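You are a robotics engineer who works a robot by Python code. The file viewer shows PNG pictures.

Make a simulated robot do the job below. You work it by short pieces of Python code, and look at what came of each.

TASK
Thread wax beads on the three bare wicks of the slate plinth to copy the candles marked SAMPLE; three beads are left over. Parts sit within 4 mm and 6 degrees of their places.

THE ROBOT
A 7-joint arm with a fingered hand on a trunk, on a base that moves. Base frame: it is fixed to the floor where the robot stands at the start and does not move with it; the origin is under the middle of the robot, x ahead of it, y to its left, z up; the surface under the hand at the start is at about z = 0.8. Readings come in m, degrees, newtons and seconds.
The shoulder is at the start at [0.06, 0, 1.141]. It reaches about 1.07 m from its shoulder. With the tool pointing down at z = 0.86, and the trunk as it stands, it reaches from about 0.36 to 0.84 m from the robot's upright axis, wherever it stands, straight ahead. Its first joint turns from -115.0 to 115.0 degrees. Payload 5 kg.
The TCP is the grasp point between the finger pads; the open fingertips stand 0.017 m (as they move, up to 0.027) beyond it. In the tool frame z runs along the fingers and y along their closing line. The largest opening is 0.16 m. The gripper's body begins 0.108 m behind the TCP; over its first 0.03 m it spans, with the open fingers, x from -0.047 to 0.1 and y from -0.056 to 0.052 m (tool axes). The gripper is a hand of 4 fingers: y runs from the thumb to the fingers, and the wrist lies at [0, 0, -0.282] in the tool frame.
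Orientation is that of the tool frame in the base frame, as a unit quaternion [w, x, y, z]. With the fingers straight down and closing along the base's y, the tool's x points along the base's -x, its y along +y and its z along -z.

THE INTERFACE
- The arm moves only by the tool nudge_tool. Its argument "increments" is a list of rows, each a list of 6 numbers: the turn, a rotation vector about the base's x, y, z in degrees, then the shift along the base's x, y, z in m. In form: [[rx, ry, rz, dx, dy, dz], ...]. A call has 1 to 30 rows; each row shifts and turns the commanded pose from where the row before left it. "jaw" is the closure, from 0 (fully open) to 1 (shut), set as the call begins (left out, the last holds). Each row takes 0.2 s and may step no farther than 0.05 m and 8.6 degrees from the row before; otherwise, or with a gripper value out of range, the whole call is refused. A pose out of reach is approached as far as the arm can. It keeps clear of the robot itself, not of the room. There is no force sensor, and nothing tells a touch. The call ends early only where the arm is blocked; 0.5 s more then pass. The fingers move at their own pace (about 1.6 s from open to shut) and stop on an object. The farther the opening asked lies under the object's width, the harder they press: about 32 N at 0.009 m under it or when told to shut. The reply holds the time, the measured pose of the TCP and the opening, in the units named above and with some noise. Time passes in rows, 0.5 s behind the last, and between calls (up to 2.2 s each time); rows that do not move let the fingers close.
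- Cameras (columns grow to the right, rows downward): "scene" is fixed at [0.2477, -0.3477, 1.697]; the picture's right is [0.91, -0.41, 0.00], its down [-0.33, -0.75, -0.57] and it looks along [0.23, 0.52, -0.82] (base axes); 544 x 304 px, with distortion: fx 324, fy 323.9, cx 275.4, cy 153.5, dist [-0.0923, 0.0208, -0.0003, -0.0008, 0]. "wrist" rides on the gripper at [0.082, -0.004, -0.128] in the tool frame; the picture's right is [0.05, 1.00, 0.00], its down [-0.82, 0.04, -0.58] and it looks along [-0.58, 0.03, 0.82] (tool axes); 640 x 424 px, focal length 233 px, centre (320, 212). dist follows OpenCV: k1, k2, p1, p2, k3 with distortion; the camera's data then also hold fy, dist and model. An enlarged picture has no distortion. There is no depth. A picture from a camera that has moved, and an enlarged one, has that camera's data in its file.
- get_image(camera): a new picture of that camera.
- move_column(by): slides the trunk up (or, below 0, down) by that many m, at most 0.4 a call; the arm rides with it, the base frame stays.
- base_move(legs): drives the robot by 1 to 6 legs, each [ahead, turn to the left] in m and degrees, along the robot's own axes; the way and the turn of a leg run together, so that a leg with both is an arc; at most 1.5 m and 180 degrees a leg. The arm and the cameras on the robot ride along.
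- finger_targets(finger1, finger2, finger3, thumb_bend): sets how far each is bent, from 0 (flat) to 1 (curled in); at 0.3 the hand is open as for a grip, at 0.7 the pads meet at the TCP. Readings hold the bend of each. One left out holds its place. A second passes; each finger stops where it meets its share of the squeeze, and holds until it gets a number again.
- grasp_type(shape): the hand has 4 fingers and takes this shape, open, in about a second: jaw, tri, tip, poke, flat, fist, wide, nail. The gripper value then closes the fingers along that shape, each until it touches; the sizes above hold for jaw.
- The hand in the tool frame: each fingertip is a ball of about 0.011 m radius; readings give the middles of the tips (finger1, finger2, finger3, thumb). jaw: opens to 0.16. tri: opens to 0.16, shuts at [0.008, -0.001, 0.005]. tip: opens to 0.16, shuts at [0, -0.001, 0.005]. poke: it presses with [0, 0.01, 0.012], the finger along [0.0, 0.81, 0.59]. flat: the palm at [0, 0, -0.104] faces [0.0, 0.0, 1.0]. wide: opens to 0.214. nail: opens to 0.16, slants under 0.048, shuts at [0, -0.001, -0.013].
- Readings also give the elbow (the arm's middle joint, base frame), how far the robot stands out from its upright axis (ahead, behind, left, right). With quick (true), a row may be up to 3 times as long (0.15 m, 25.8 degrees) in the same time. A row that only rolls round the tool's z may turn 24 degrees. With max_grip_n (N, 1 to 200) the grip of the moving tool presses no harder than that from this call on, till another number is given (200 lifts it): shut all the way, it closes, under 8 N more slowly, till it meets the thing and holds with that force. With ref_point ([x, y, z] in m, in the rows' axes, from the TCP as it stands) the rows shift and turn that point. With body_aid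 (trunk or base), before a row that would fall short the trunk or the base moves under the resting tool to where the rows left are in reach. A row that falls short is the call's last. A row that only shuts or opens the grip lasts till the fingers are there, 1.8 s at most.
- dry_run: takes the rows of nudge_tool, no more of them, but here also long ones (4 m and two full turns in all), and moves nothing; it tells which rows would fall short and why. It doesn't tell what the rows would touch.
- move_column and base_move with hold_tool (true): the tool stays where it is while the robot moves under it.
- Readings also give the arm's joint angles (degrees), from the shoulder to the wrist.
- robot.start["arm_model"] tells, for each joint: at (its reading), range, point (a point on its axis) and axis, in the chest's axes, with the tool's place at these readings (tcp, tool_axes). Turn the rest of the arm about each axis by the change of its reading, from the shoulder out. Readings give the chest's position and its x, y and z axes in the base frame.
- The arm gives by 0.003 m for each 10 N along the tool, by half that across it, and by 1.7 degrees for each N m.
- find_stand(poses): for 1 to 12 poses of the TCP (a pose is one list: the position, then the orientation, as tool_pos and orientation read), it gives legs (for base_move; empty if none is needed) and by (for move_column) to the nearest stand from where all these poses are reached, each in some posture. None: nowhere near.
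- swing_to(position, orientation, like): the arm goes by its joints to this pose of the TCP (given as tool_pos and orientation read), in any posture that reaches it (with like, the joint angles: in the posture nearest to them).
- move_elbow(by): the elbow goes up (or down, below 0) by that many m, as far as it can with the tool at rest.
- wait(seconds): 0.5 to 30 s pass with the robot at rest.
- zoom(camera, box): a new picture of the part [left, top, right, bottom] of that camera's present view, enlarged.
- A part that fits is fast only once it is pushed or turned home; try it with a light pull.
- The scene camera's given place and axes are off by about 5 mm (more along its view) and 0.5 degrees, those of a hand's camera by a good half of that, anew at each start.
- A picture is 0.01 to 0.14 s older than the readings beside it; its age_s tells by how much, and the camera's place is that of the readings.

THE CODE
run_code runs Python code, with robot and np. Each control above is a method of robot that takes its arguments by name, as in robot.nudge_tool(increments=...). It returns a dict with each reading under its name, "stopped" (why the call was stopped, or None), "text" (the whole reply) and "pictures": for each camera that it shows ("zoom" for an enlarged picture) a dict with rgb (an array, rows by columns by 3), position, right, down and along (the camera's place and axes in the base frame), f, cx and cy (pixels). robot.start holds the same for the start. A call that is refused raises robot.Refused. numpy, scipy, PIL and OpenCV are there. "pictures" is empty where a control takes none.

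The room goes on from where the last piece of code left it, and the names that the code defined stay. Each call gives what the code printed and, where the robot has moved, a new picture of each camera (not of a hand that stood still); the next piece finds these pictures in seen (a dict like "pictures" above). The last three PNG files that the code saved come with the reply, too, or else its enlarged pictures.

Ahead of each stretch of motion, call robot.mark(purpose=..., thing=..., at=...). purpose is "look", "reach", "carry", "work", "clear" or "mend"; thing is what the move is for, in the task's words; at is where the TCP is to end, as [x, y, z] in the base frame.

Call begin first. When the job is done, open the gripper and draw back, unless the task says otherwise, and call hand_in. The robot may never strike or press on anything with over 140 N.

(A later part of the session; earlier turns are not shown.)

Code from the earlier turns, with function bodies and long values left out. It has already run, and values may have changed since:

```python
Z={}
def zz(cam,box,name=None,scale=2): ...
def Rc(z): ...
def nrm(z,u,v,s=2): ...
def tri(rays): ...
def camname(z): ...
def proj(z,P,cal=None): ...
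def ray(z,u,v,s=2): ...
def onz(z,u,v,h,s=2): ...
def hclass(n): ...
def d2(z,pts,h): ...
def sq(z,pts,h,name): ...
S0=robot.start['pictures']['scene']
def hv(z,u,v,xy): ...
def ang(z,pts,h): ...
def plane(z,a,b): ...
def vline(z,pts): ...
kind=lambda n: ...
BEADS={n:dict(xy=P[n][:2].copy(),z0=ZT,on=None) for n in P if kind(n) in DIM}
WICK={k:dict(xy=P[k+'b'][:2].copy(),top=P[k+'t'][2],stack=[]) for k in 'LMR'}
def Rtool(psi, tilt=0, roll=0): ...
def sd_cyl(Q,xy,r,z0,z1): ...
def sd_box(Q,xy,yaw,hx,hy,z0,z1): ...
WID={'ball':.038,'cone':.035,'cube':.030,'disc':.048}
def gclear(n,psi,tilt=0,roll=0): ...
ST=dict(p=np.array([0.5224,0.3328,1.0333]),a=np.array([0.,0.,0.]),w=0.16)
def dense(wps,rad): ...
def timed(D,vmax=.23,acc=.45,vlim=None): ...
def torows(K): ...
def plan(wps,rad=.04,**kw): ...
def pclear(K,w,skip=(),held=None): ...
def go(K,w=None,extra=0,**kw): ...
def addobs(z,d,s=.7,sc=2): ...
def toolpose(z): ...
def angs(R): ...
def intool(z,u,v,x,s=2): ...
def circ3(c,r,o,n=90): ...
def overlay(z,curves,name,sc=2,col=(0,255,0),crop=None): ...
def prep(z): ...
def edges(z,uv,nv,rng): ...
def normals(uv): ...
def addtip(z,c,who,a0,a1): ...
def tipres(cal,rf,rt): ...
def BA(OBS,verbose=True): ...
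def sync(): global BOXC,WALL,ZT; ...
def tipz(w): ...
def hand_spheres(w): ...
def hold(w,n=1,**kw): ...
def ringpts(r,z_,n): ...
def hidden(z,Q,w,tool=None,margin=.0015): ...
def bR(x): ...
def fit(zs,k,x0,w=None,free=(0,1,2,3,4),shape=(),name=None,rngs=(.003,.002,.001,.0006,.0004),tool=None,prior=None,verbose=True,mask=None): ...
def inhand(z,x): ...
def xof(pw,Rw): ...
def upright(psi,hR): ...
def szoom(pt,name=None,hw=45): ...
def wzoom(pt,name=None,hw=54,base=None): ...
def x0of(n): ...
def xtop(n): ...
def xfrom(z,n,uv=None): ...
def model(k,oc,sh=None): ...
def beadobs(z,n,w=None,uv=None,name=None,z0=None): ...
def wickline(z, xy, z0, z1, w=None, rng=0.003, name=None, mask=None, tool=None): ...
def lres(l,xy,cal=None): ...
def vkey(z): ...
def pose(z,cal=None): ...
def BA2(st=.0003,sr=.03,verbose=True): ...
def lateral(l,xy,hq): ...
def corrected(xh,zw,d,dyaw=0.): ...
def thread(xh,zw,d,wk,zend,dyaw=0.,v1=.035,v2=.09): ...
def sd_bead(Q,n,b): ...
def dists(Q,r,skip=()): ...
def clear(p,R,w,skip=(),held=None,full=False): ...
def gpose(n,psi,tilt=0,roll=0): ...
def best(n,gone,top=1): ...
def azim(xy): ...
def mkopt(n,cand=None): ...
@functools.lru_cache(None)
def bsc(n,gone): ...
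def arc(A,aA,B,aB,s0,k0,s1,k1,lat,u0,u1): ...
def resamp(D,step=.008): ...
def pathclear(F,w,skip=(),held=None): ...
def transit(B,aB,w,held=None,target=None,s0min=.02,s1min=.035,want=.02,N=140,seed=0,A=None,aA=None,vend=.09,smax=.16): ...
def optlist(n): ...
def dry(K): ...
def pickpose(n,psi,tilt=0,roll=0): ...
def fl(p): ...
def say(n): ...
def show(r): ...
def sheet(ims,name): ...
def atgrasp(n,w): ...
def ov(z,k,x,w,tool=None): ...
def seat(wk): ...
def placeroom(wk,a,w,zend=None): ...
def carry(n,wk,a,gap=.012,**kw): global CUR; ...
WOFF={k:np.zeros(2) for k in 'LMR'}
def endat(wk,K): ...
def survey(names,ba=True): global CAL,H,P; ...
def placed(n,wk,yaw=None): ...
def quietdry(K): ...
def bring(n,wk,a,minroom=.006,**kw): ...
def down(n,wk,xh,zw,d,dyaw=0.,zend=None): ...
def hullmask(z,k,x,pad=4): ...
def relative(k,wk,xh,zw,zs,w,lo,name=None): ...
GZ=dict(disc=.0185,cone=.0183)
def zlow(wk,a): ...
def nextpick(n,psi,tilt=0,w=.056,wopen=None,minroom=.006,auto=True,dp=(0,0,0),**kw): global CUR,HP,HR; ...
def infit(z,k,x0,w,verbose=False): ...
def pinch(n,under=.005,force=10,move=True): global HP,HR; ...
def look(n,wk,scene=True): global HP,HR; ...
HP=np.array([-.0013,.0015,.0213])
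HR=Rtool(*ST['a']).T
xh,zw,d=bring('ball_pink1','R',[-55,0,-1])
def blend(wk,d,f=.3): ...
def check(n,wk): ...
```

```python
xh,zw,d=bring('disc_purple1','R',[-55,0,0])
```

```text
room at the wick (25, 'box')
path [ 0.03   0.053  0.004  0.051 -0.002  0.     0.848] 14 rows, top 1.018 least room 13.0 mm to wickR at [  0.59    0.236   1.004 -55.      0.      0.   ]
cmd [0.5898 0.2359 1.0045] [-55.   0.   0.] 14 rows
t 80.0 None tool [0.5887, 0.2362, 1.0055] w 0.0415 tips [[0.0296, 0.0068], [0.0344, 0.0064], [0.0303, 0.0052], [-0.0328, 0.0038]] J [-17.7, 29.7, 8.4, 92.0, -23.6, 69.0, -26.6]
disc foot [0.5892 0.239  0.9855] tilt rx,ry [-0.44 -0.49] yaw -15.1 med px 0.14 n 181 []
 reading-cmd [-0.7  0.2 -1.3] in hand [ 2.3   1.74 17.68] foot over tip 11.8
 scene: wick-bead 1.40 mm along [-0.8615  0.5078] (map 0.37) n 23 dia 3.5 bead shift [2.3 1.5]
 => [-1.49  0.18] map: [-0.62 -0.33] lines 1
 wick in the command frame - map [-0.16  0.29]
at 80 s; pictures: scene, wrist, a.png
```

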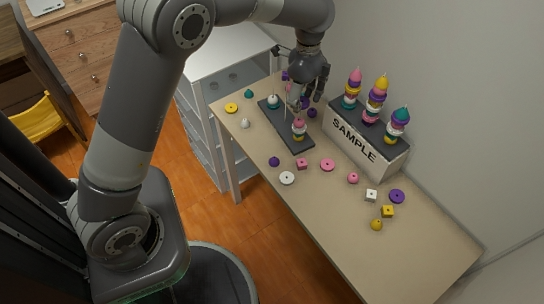

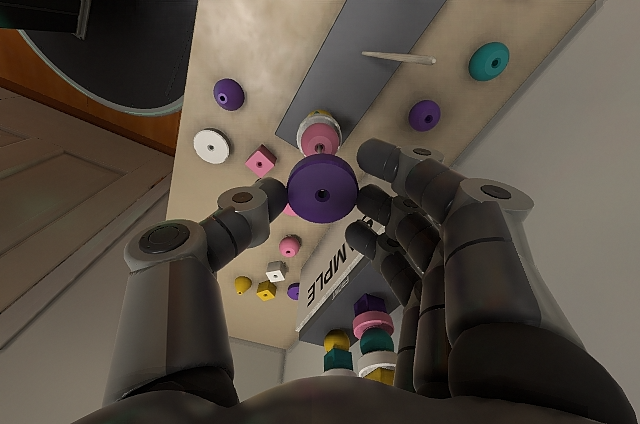

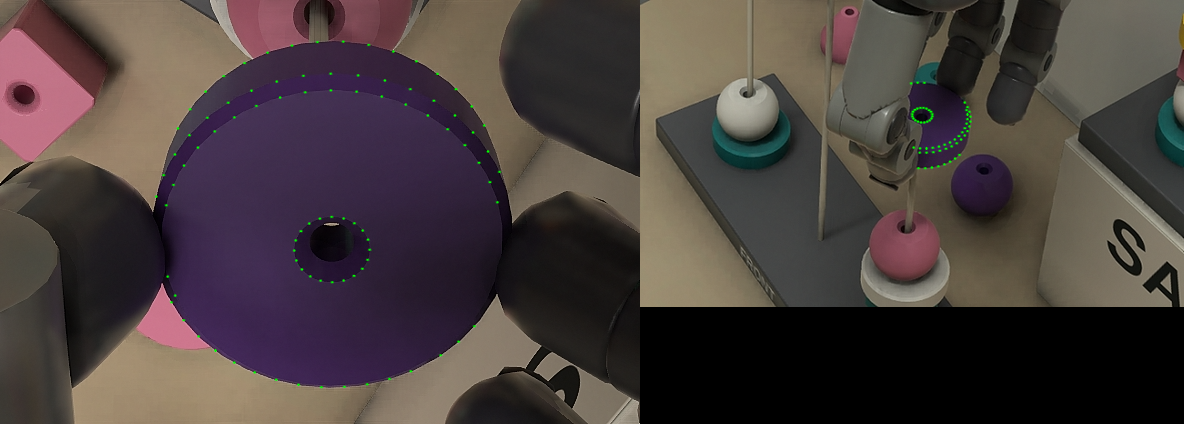

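```python
def relative(k,wk,xh,zw,zs,w,lo,name=None):
    xy=WICK[wk]['xy']; top=WICK[wk]['top']; A=[];b=[]; d=xy-xh[:2]
    m=hullmask(zw,k,xh,3); hs=np.linspace(seat(wk)-.001,top-.007,200); v=m(np.c_[np.tile(xy,(200,1)),hs])
    if v.sum()>3 and v[0]:
        hi=hs[np.argmin(v)-1] if not v.all() else hs[-1]; lo_=min(lo,hi-.005); l=wickline(zw,xy,lo_,hi,w=w,rng=.0025)
        if len(l['h'])>=8:
            e,s,sl=lateral(l,xy,top); A.append(e); b.append(s-e@xh[:2])
            print(' wrist: wick-bead %.2f mm along'%(b[-1]*1e3),e,'(map %.2f)'%(e@d*1e3),'n',len(l['h']),'len %.0f'%((hi-lo_)*1e3),'dia %.1f'%l['dia'])
    if zs is not None:
        tool=toolpose(zw); xs,_=fit(zs,k,xh,w=w,free=(0,1),tool=tool,rngs=(.003,.0015,.001),verbose=False)
        if k=='cube': print(' scene lean',np.degrees(fit(zs,k,xs,w=w,free=(0,1,3,4,5),tool=tool,rngs=(.001,.001),verbose=False)[0][3:]).round(1))
        l2=wickline(zs,xy,lo,top-.007,w=w,tool=tool,mask=hullmask(zs,k,xs,3))
        if len(l2['h'])>=4:
            e,s,sl=lateral(l2,xy,top); A.append(e); b.append(s-e@xs[:2])
            print(' scene: wick-bead %.2f mm along'%(b[-1]*1e3),e,'(map %.2f)'%(e@d*1e3),'n',len(l2['h']),'dia %.1f'%l2['dia'],'bead shift',((xs-xh)[:2]*1e3).round(1))
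    A=np.array(A).reshape(-1,2); d2=np.linalg.lstsq(np.r_[A/.12,np.eye(2)/.8],np.r_[np.array(b)/.12,d/.8],rcond=None)[0]
    print(' =>',(d2*1e3).round(2),'map:',(d*1e3).round(2),'lines',len(b)); return d2
xh,zw,d=look('disc_purple1','R')
```

```text
disc foot [0.5892 0.239  0.9855] tilt rx,ry [-0.44 -0.49] yaw -15.1 med px 0.14 n 181 []
 reading-cmd [-0.7  0.2 -1.3] in hand [ 2.31  1.74 17.68] foot over tip 11.8
 wrist: wick-bead -1.96 mm along [0.7796 0.6263] (map -0.69) n 40 len 5 dia 3.6
 scene: wick-bead 1.44 mm along [-0.8615  0.5078] (map 0.36) n 23 dia 3.5 bead shift [2.3 1.5]
 => [-2.01 -0.59] map: [-0.62 -0.34] lines 2
 wick in the command frame - map [-0.67 -0.48]
at 80 s; pictures: a.png
```

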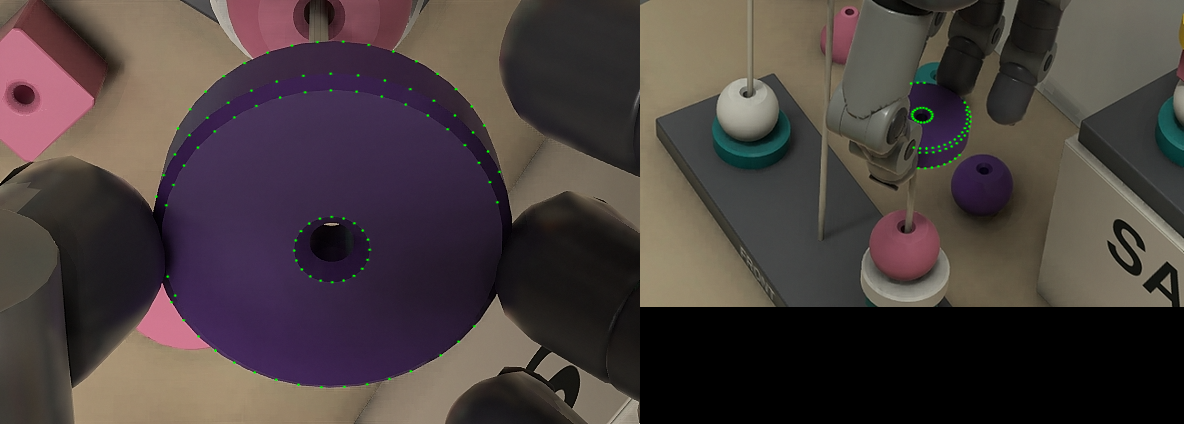

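```python
def plinthcheck():
    z=szoom(np.r_[WICK['M']['xy'],.90],hw=50); out=[]
    for k in 'LMR':
        try:
            l=wickline(z,WICK[k]['xy'],seat(k)+.005,WICK[k]['top']-.008,w=ST['w'],tool=(ST['p'],Rtool(*ST['a']))); e,s,_=lateral(l,WICK[k]['xy'],WICK[k]['top']); out.append('%s %.2f (n%d)'%(k,(s-e@WICK[k]['xy'])*1e3,len(l['h'])))
        except Exception as ex: out.append(k+' hidden')
    print('wicks against the map in the scene picture, mm:',out)
import warnings; warnings.filterwarnings('ignore')
plinthcheck()
x=down('disc_purple1','R',xh,zw,blend('R',d,.4))
placed('disc_purple1','R'); optlist('cone_teal')
```

```text
wicks against the map in the scene picture, mm: ['L -0.09 (n36)', 'M -0.12 (n30)', 'R -0.09 (n23)']
room 29.6 box
cmd [0.5882 0.2351 0.937 ] [-55.0008  -0.6393   0.1486] 8 rows
t 82.0 None tool [0.588, 0.2357, 0.9361] w 0.043 tips [[0.0304, 0.0059], [0.0334, 0.006], [0.0308, 0.0064], [-0.0337, 0.0038]] J [-17.6, 34.8, 8.3, 95.0, -21.4, 59.7, -23.2]
moved in the pinch (mm) [ 0.07 -0.89  0.23] lean [-0.2  0.2] yaw -15.2 foot over seat 2.1
cone_teal tilt 0 -215:2 -180:1 -175:3 -170:3 -165:3 -160:4 -155:5 -150:5 -145:2 -115:1 -110:3 -105:5 -100:7 -95:11 -90:14 -85:17 -80:19 -75:19 -70:19 -65:19 -60:19 -55:19 -50:19 -45:20 -40:21 -35:24 -30:24 -25:22 -20:21 -15:17 -10:14 -5:11 0:9 5:7 10:6 15:6 20:7 25:8 30:9 35:10 40:11 45:12 50:14 55:16 60:18 65:14 70:11 75:9 80:8 85:8 90:8 95:9 100:11
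at 82 s; pictures: scene, wrist, a.png
```

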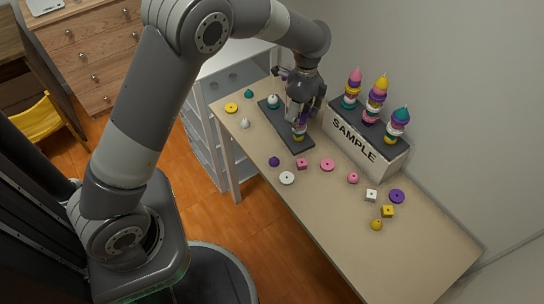

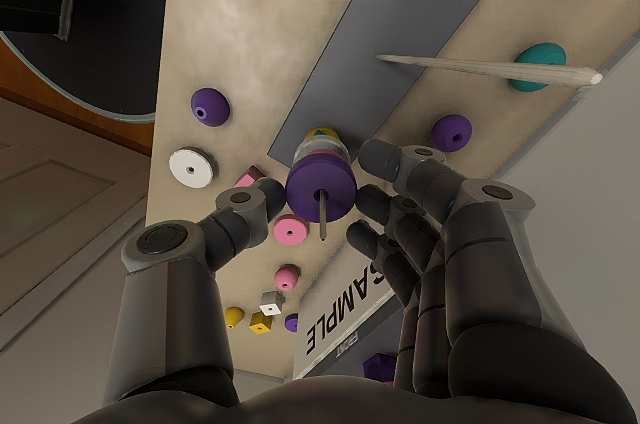

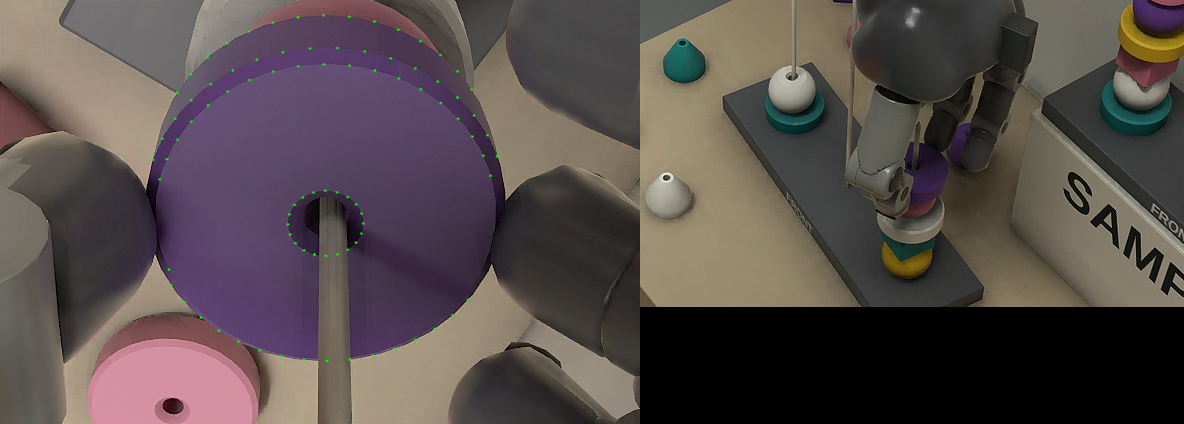

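```python
GZ['cone']=.0177; WID['cone']=.035
nextpick('cone_teal',-55,w=.058)
```

```text
path [ 0.078  0.07   0.03   0.188 -0.019  0.45   0.682] 15 rows, top 1.045 least room 2.3 mm to disc_purple1 at [  0.588   0.235   0.937 -55.001  -0.639   0.149]
room apart from the bead let go 16.2 disc_yellow
t 83.2 None tool [0.5879, 0.2359, 0.9363] w 0.0569 tips [[0.0391, 0.0058], [0.0403, 0.007], [0.0402, 0.0057], [-0.041, 0.0042]] J [-17.6, 34.8, 8.3, 95.0, -21.4, 59.7, -23.3]
cmd [0.5155 0.5146 0.8193] [-55.   0.   0.] 15 rows
t 86.7 None tool [0.5157, 0.5169, 0.8198] w 0.0576 tips [[0.0391, 0.0058], [0.0403, 0.007], [0.0402, 0.0057], [-0.041, 0.0042]] J [-43.4, 59.2, 9.4, 68.3, -27.2, 62.5, 2.6]
bead in the open hand (mm) [-2.08 -1.81 18.28] foot at (command frame) [0.5152 0.5118 0.801 ] map [0.515  0.5143] yaw 0.0
t 88.6 None tool [0.5158, 0.5168, 0.8199] w 0.0281 tips [[0.0229, 0.0062], [0.0259, 0.0061], [0.0232, 0.0071], [-0.0248, 0.0039]] J [-43.4, 59.2, 9.4, 68.3, -27.2, 62.4, 2.6]
held at (mm) [-2.08  0.99 18.47] lean about tool x,y [ 0.14 -0.06] yaw -0.0
at 89 s; pictures: scene, wrist, a.png
```

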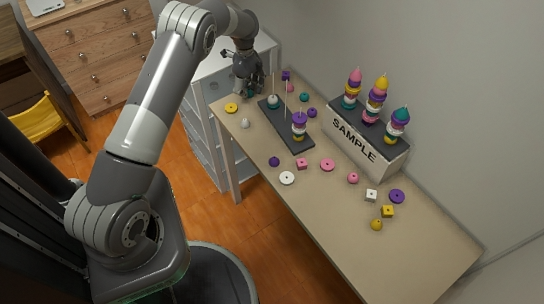

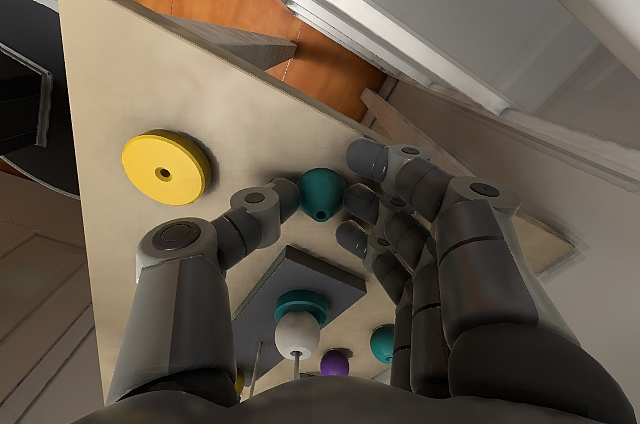

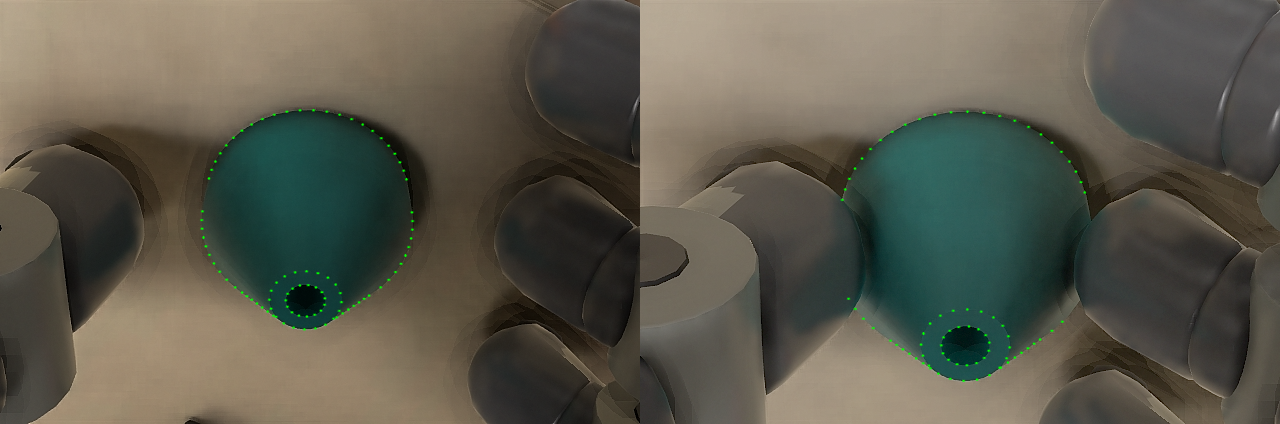

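```python
robot.mark(purpose='carry',thing='teal cone bead',at=fl([*WICK['R']['xy'],seat('R')+.021]))
go(plan([(ST['p']+[0,0,.012],ST['a'])],vmax=.05))
sheet([pinch('cone_teal',move=False)],'a.png')
```

```text
cmd [0.5155 0.5146 0.8313] [-55.   0.   0.] 2 rows
t 89.5 None tool [0.5156, 0.5158, 0.8303] w 0.0275 tips [[0.0258, 0.0066], [0.0249, 0.0068], [0.0252, 0.0074], [-0.0271, 0.0041]] J [-43.3, 58.0, 9.4, 68.8, -27.3, 63.2, 2.2]
held at (mm) [ 1.34  0.25 21.62] lean about tool x,y [3.13 1.36] yaw -0.1
at 89 s; pictures: scene, wrist, a.png
```

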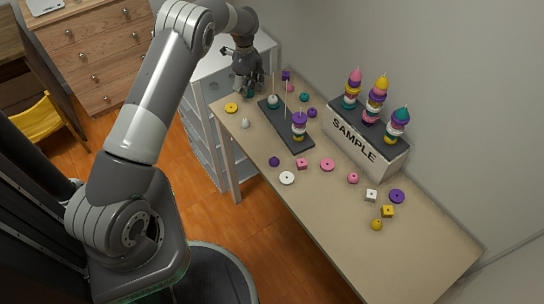

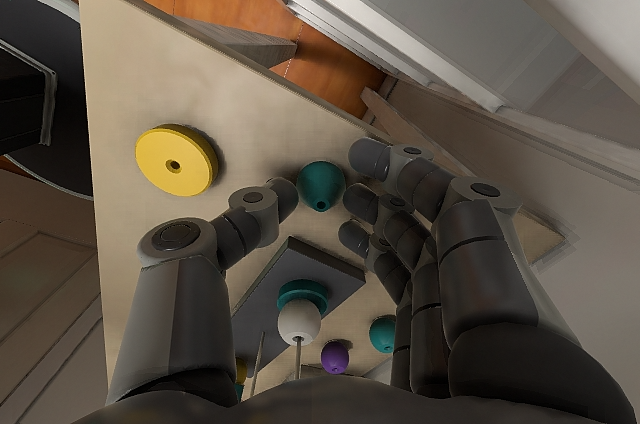

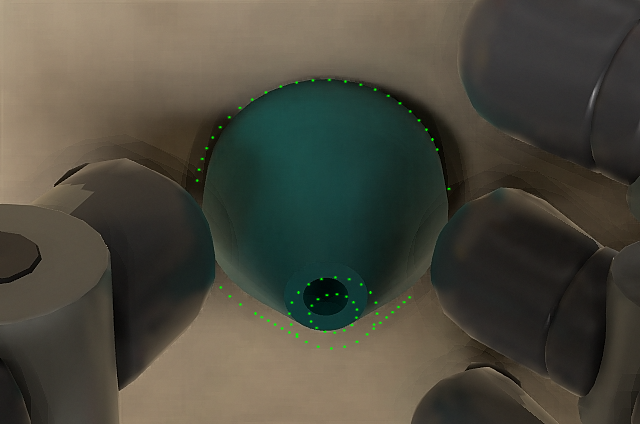

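```python
z=zz('wrist',[255,135,385,221]); tp,tR=toolpose(z)
x=np.r_[tp+tR@np.array([-.002,.001,.029]),0,0,0]
x,_=fit(z,'cone',x,w=.03,free=(0,1),verbose=False); x,_=fit(z,'cone',x,w=.03,free=(0,1,2,3,4),rngs=(.0015,.001,.0006,.0004))
hp,hR=inhand(z,x); fc=ST['p']+Rtool(*ST['a'])@hp; print(hp*1e3,fc,BEADS['cone_teal']['xy'])
sheet([ov(z,'cone',x,.03),zz('wrist',[335,165,395,225])['rgb']],'a.png')
```

```text
cone foot [0.5164 0.5145 0.8016] tilt rx,ry [-0.04  0.02] yaw 0.0 med px 0.12 n 158 []
[-2.0006  1.1068 29.3355] [0.5175 0.5136 0.802 ] [0.515  0.5143]
at 89 s; pictures: a.png
```

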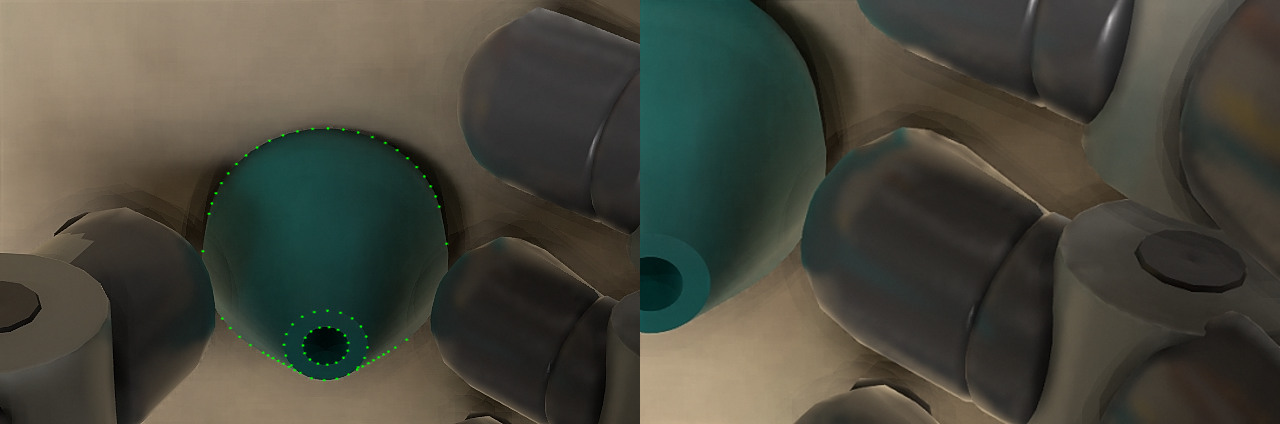

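```python
pB=ST['p']+Rtool(*ST['a'])@np.array([-.0013,0,0]); pB[2]=.8158
robot.mark(purpose='mend',thing='teal cone bead',at=fl(pB))
go(plan([(pB,ST['a'])],vmax=.03,acc=.1),w=.047)
BEADS['cone_teal']['xy']=fc[:2].copy()
HP,HR,im=atgrasp('cone_teal',.047); sheet([im],'a.png'); print(ST['r']['fingertips'])
```

```text
cmd [0.5162 0.5135 0.8158] [-55.   0.   0.] 5 rows
t 90.7 None tool [0.5172, 0.5155, 0.8194] w 0.0462 tips [[0.0341, 0.0057], [0.0328, 0.0059], [0.0335, 0.0069], [-0.0365, 0.0042]] J [-43.2, 59.3, 9.4, 68.3, -27.0, 62.2, 2.5]
bead in the open hand (mm) [-0.81  0.26 16.86] foot at (command frame) [0.5169 0.513  0.7989] map [0.5175 0.5136] yaw 0.0
[[0.0297, 0.0341, 0.0057], [0.0, 0.0328, 0.0059], [-0.03, 0.0335, 0.0069], [-0.0003, -0.0365, 0.0042]]
at 91 s; pictures: scene, wrist, a.png
```

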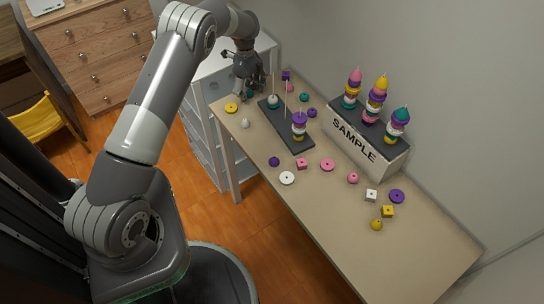

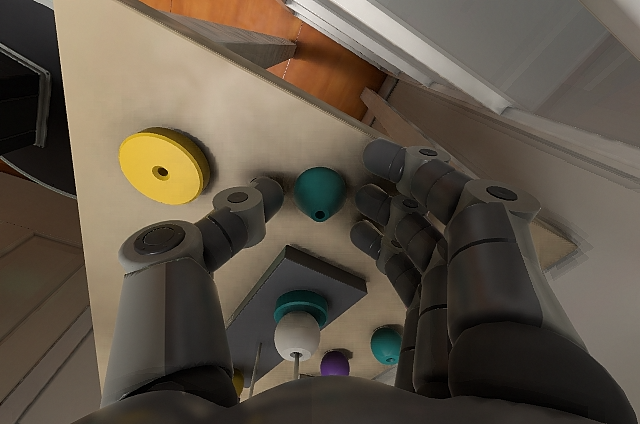

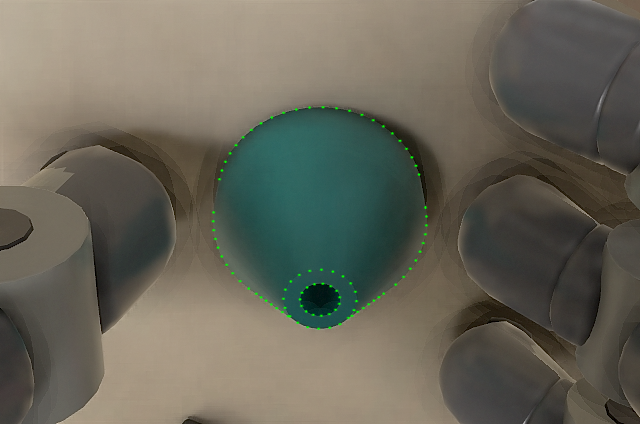

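```python
a=np.array([-55,0,-1.3]); print((Rtool(*a)@np.array([0,-.03,.005]))[2]-(Rtool(-55)@np.array([0,-.03,.005]))[2])
pB=ST['p'].copy(); pB[2]=.8161
K=np.array([np.r_[ST['p'],ST['a']],np.r_[pB,a]]); go(K,w=.028,extra=2,max_grip_n=6)
WID['cone']=.033
im1=pinch('cone_teal',move=False)
robot.mark(purpose='carry',thing='teal cone bead',at=fl([*WICK['R']['xy'],seat('R')+.021]))
go(plan([(ST['p']+[0,0,.010],ST['a'])],vmax=.03,acc=.1))
sheet([im1,pinch('cone_teal',move=False)],'a.png')
```

```text
-0.000679333053796932
cmd [0.5162 0.5135 0.8161] [-55.    0.   -1.3] 3 rows
t 91.8 None tool [0.5145, 0.5146, 0.8205] w 0.032 tips [[0.0254, 0.0055], [0.0246, 0.006], [0.0254, 0.0066], [-0.0309, 0.0035]] J [-43.2, 58.6, 9.4, 69.7, -26.7, 60.6, 3.2]
held at (mm) [-1.35 -1.93 17.43] lean about tool x,y [-0.01 -0.01] yaw -0.0
cmd [0.5162 0.5135 0.8261] [-55.    0.   -1.3] 4 rows
t 93.1 None tool [0.5149, 0.5147, 0.8263] w 0.0272 tips [[0.0209, 0.005], [0.0226, 0.0056], [0.0207, 0.0047], [-0.0249, 0.003]] J [-43.2, 57.6, 9.4, 70.6, -26.7, 60.2, 3.5]
held at (mm) [-2.75 -1.17 24.22] lean about tool x,y [ 0.07 -0.01] yaw -0.0
at 93 s; pictures: scene, wrist, a.png
```

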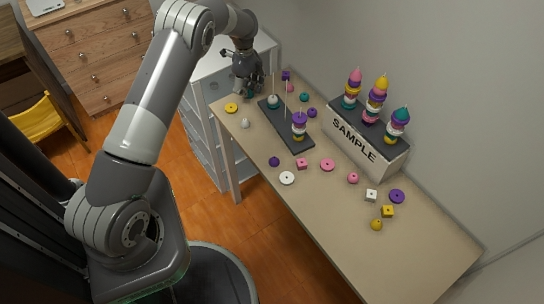

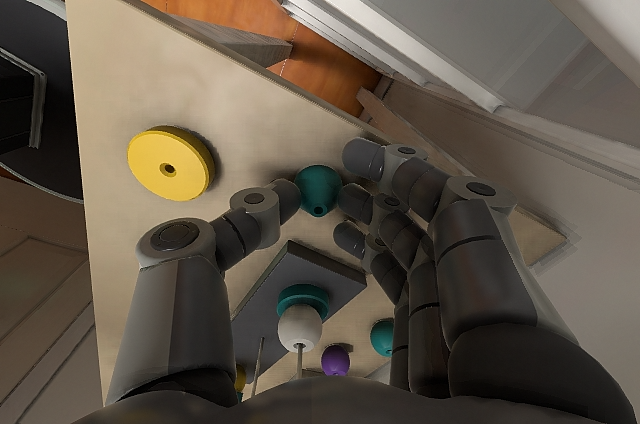

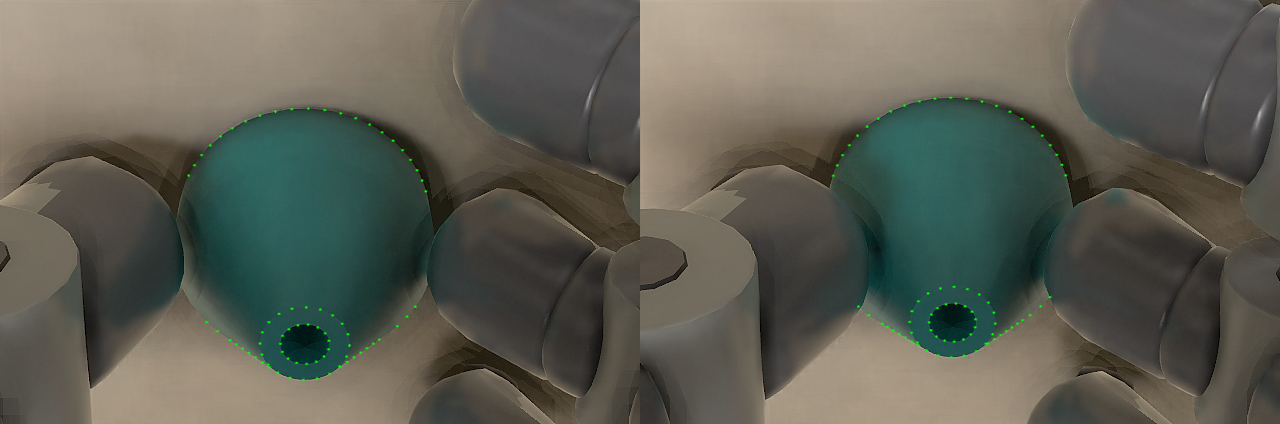

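```python
Rn=Rtool(*ST['a']); fc=ST['p']+Rn@HP; print(fc)
a=np.array([-55,0,-3.]); R=Rtool(*a)
pB=fc-R@np.array([-.0007,.0005,.0168]); pB[2]=.8180
robot.mark(purpose='mend',thing='teal cone bead',at=fl(pB))
go(plan([(pB,a)],vmax=.02,acc=.08),w=.043)
BEADS['cone_teal']['xy']=fc[:2].copy()
HP,HR,im=atgrasp('cone_teal',.043); print('table under TCP',-(R@HP)[2]*1e3,[((R@np.array(t))[2]-(R@HP)[2])*1e3 for t in ST['r']['fingertips']]); sheet([im],'a.png')
```

```text
[0.5173 0.5109 0.8019]
cmd [0.5157 0.5107 0.818 ] [-55.   0.  -3.] 4 rows
t 94.4 None tool [0.5155, 0.511, 0.8193] w 0.0426 tips [[0.0311, 0.0059], [0.0317, 0.006], [0.0303, 0.0062], [-0.032, 0.0029]] J [-43.0, 56.9, 9.3, 73.3, -26.1, 56.2, 5.4]
bead in the open hand (mm) [-0.64 -0.35 17.62] foot at (command frame) [0.5166 0.5105 0.8004] map [0.5173 0.5109] yaw 0.0
table under TCP 17.618087027353408 [np.float64(13.353821011456976), np.float64(13.285359631727285), np.float64(13.01236338603625), np.float64(13.047310776790942)]
at 94 s; pictures: scene, wrist, a.png
```

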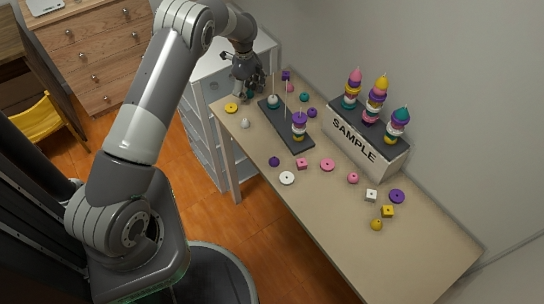

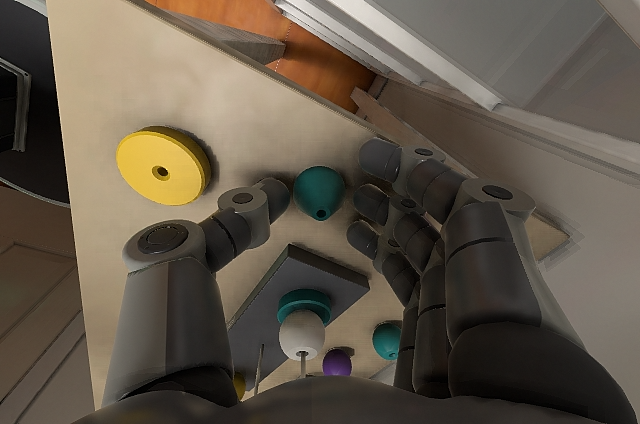

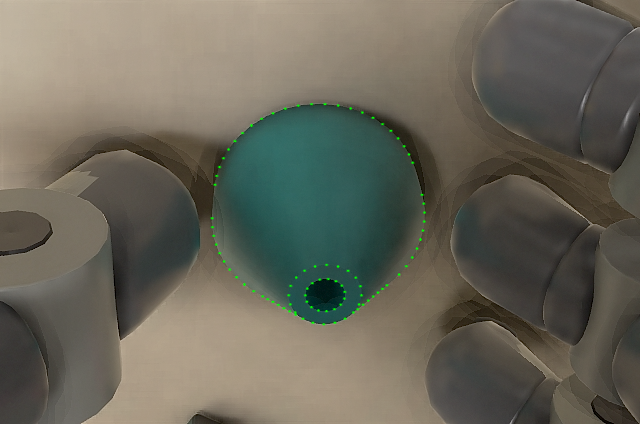

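```python
fc=ST['p']+R@HP; a=np.array([-55,0,0.]); R=Rtool(*a)
pB=fc-R@np.array([-.0007,.0005,.0168]); pB[2]=.8184
go(np.array([np.r_[ST['p'],ST['a']],np.r_[(ST['p']+pB)/2,(ST['a']+a)/2],np.r_[pB,a]]))
HP,HR,im=atgrasp('cone_teal',.043)
WID['cone']=.035
im1=pinch('cone_teal',under=.009,force=10); print([round(((R@np.array(t))[2]-(R@HP)[2])*1e3,1) for t in ST['r']['fingertips']])
sheet([im,im1],'a.png')
```

```text
cmd [0.5158 0.5108 0.8184] [-55.   0.   0.] 2 rows
t 95.3 None tool [0.5158, 0.5123, 0.8197] w 0.0434 tips [[0.0323, 0.006], [0.0317, 0.006], [0.0303, 0.0062], [-0.0364, 0.005]] J [-43.0, 58.8, 9.5, 69.2, -26.8, 61.9, 2.4]
bead in the open hand (mm) [-1.27  1.09 17.33] foot at (command frame) [0.5174 0.5104 0.8011] map [0.5173 0.5109] yaw 0.0
t 96.6 None tool [0.5155, 0.5125, 0.8193] w 0.0278 tips [[0.023, 0.0064], [0.0261, 0.0061], [0.0222, 0.0061], [-0.0279, 0.0042]] J [-43.0, 58.8, 9.5, 69.5, -26.8, 61.6, 2.6]
held at (mm) [-1.76  0.51 16.88] lean about tool x,y [ 0.   -0.12] yaw -0.0
[np.float64(10.5), np.float64(10.8), np.float64(10.8), np.float64(12.7)]
at 97 s; pictures: scene, wrist, a.png
```

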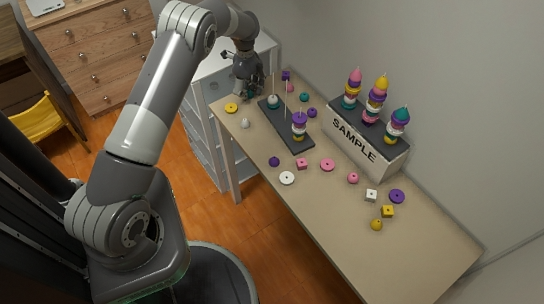

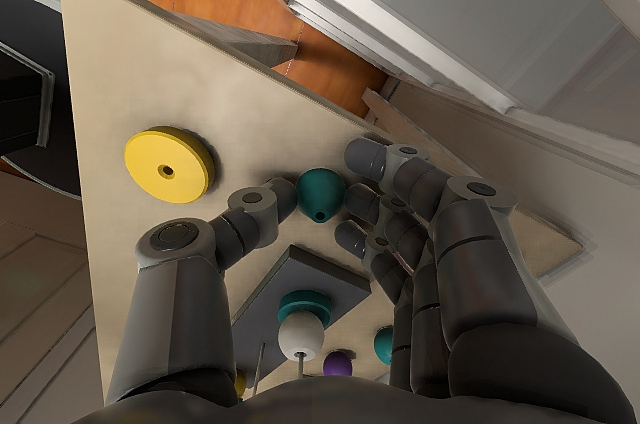

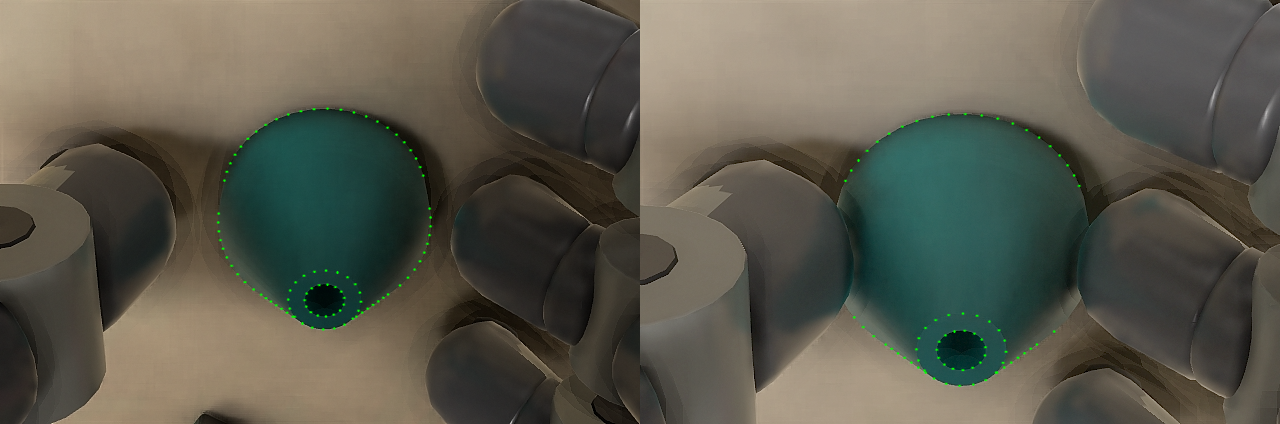

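```python
robot.mark(purpose='carry',thing='teal cone bead',at=fl([*WICK['R']['xy'],seat('R')+.021]))
go(plan([(ST['p']+[0,0,.010],ST['a'])],vmax=.03,acc=.1))
sheet([pinch('cone_teal',under=.009,move=False)],'a.png')
```

```text
cmd [0.5158 0.5108 0.8284] [-55.   0.   0.] 4 rows
t 97.9 None tool [0.5146, 0.5133, 0.8301] w 0.0258 tips [[0.0219, 0.006], [0.022, 0.0058], [0.0222, 0.0061], [-0.024, 0.0032]] J [-43.0, 57.9, 9.5, 69.4, -26.9, 62.6, 2.2]
held at (mm) [-1.07  0.85 20.72] lean about tool x,y [2.09 1.03] yaw -0.0
at 98 s; pictures: scene, wrist, a.png
```

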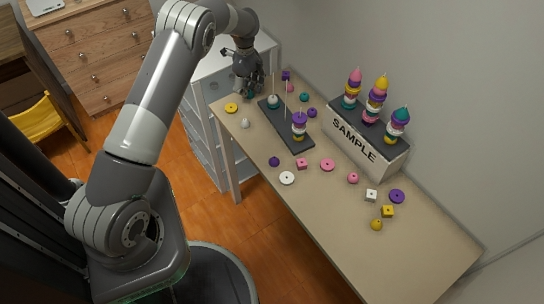

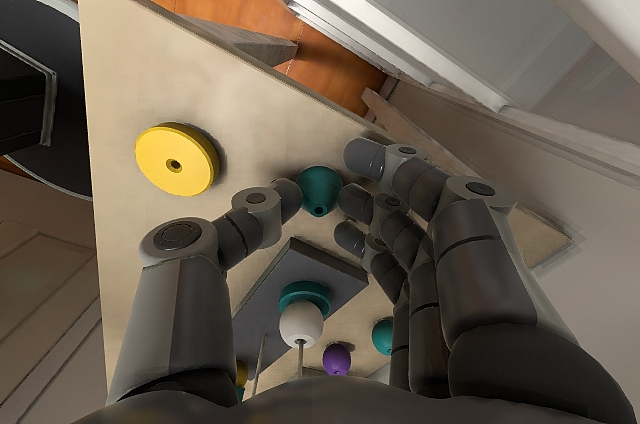

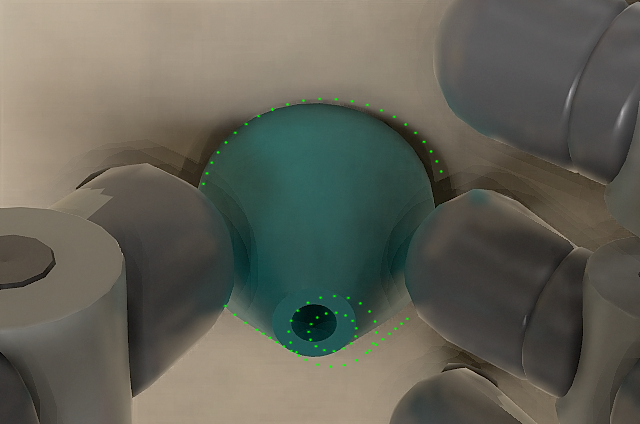

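```python
z=zz('wrist',[255,135,385,221]); tp,tR=toolpose(z)
x=np.r_[tp+tR@np.array([-.002,.0005,.0275]),0,0,0]
x,_=fit(z,'cone',x,w=.03,free=(0,1),verbose=False); x,_=fit(z,'cone',x,w=.03,free=(0,1,2,3,4),rngs=(.0015,.001,.0006,.0004))
hp,hR=inhand(z,x); fc=ST['p']+Rtool(*ST['a'])@hp; print(hp*1e3,fc); BEADS['cone_teal']['xy']=fc[:2].copy()
pB=np.r_[fc[:2],.858]
robot.mark(purpose='mend',thing='teal cone bead',at=fl(pB))
go(plan([(pB,ST['a'])],vmax=.08))
r=robot.grasp_type(shape='nail'); show(r); print(r['text'])
r=hold(.046,max_grip_n=5); print(r['text'])
Z['n1']=zz('wrist',[215,130,425,269],'a.png'); Z['n2']=szoom(ST['p']+[0,0,.02],'b.png',hw=45)
```

```text
cone foot [0.517  0.5098 0.8003] tilt rx,ry [-0.07 -0.04] yaw 0.0 med px 0.11 n 152 []
[-4.7238 -0.2717 26.8973] [0.5182 0.5068 0.8015]
cmd [0.5182 0.5068 0.858 ] [-55.   0.   0.] 3 rows
t 99.0 None tool [0.5155, 0.5076, 0.8566] w 0.0259 tips [[0.0234, 0.0059], [0.0228, 0.0063], [0.0242, 0.0055], [-0.025, 0.0042]] J [-42.5, 55.0, 9.6, 70.4, -27.1, 64.9, 0.8]
t 99.9 None tool [0.5156, 0.5075, 0.8564] w 0.159 tips [[0.1212, -0.0122], [0.0888, 0.0075], [0.1212, -0.0118], [-0.0894, 0.0056]] J [-42.5, 55.0, 9.6, 70.4, -27.1, 64.9, 0.8]
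time: 99.9
tool_pos: [0.5156, 0.5075, 0.8564]
orientation: [0.0, 0.462, 0.887, 0.0]
gripper_width: 0.159
shape: nail
bend: [0.05, 0.31, 0.05, 0.32]
fingertips: [[0.0299, 0.1212, -0.0122], [-0.0005, 0.0888, 0.0075], [-0.0301, 0.1212, -0.0118], [0.0004, -0.0894, 0.0056]]
joint angles: [-42.5, 55.0, 9.6, 70.4, -27.1, 64.9, 0.8]
elbow: [0.3049, 0.2363, 1.3286]
trunk travel left (down, up): [-0.75, 0.24]
robot x, y, heading: [0.0049, 0.0001, 0.0]
stands out: [0.651, 0.302, 0.619, 0.345]
chest position: [0.0003, 0.0001, 1.1415]
chest axes: [[1.0, 0.0, -0.0001], [0.0, 1.0, -0.0002], [0.0001, 0.0002, 1.0]]
t 102.8 None tool [0.5156, 0.5075, 0.8563] w 0.0459 tips [[0.1195, -0.0104], [0.0314, -0.0119], [0.1219, -0.013], [-0.035, -0.0119]] J [-42.5, 55.1, 9.6, 70.4, -27.1, 64.9, 0.8]
time: 102.8
tool_pos: [0.5156, 0.5075, 0.8563]
orientation: [-0.001, 0.462, 0.887, -0.001]
gripper_width: 0.0459
shape: nail
bend: [0.05, 0.64, 0.04, 0.5]
fingertips: [[0.03, 0.1195, -0.0104], [0.0003, 0.0314, -0.0119], [-0.0299, 0.1219, -0.013], [0.0001, -0.035, -0.0119]]
joint angles: [-42.5, 55.1, 9.6, 70.4, -27.1, 64.9, 0.8]
elbow: [0.3049, 0.2363, 1.3286]
joints allow a turn about the tool's z of: [240.0, -190.0]
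trunk travel left (down, up): [-0.75, 0.24]
robot x, y, heading: [0.0049, 0.0001, 0.0]
stands out: [0.652, 0.302, 0.619, 0.345]
chest position: [0.0003, 0.0001, 1.1415]
chest axes: [[1.0, 0.0, -0.0001], [0.0, 1.0, -0.0003], [0.0001, 0.0003, 1.0]]
at 103 s; pictures: scene, wrist, a.png, b.png
```

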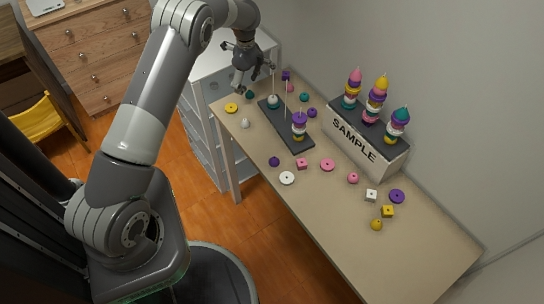

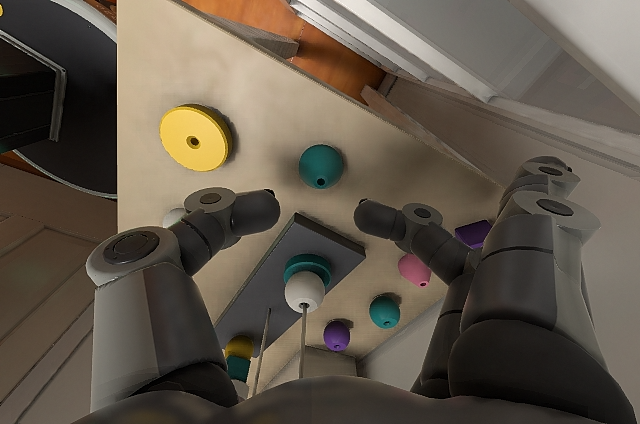

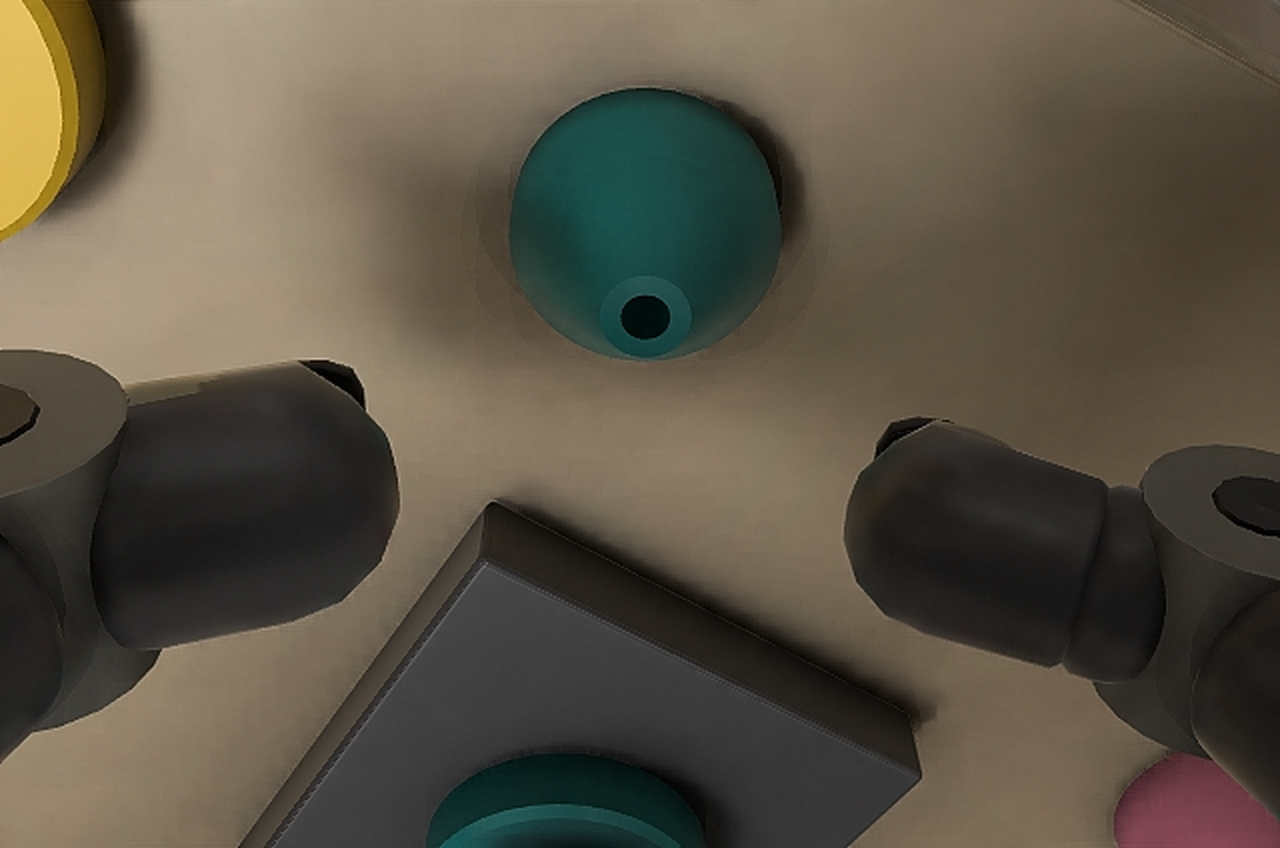

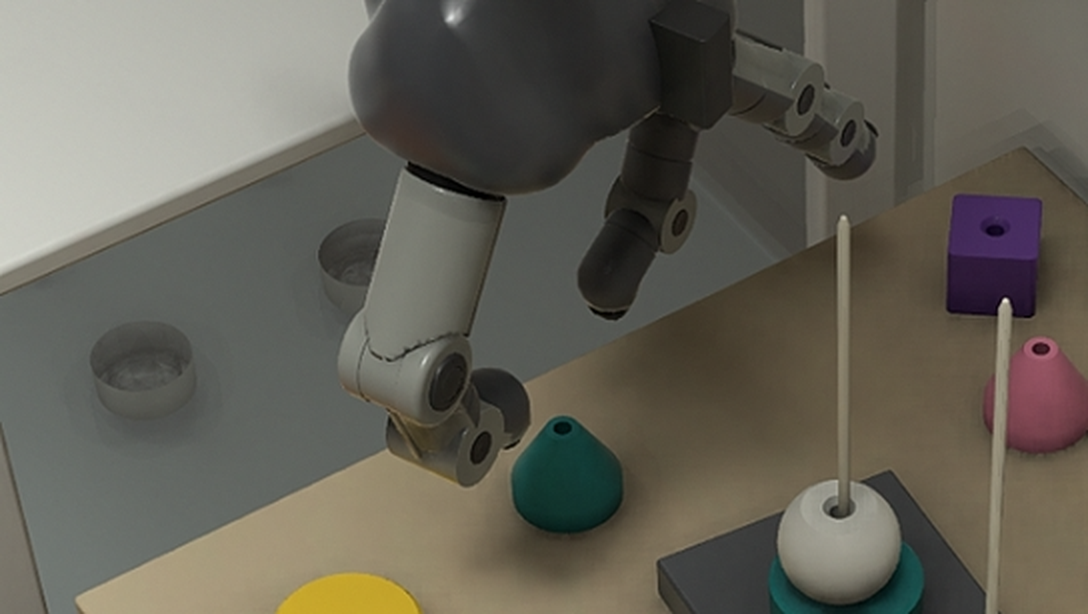

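```python
z=Z['n1']
for nm,uv,x in[('finger ball front',(845,530),-.001),('finger nail',(876,456),-.005),('finger nail',(880,437),-.001),('finger nail',(890,424),.003),('finger nail back',(935,418),.006),('thumb ball front',(399,500),-.001),('thumb nail',(365,405),-.005),('thumb nail',(361,380),-.001),('thumb nail',(350,366),.003),('thumb nail back',(305,360),.007),('f DIP',(1265,503),.009)]:
    print(nm,(intool(z,*uv,x)*1e3).round(1))
Z['n3']=zz('wrist',[340,180,400,225],'a.png'); Z['n4']=zz('wrist',[235,172,295,217],'b.png')
u,v=proj(S0,ST['p'])[0]; Z['n5']=zz('scene',[int(u-22),int(v-16),int(u+22),int(v+9)],'c.png')
```

```text
finger ball front [ -1.   20.7 -13.5]
finger nail [-5.  27.1  6.3]
finger nail [-1.  26.6  4. ]
finger nail [ 3.  26.5  0.3]
finger nail back [ 6.  30.2 -2.9]
thumb ball front [ -1.  -23.6 -11.7]
thumb nail [ -5.  -30.9  12.1]
thumb nail [ -1.  -30.9  10.9]
thumb nail [  3.  -31.3   7.1]
thumb nail back [  7.  -34.6   1.1]
f DIP [  9.   57.3 -20.1]
at 103 s; pictures: a.png, b.png, c.png
```

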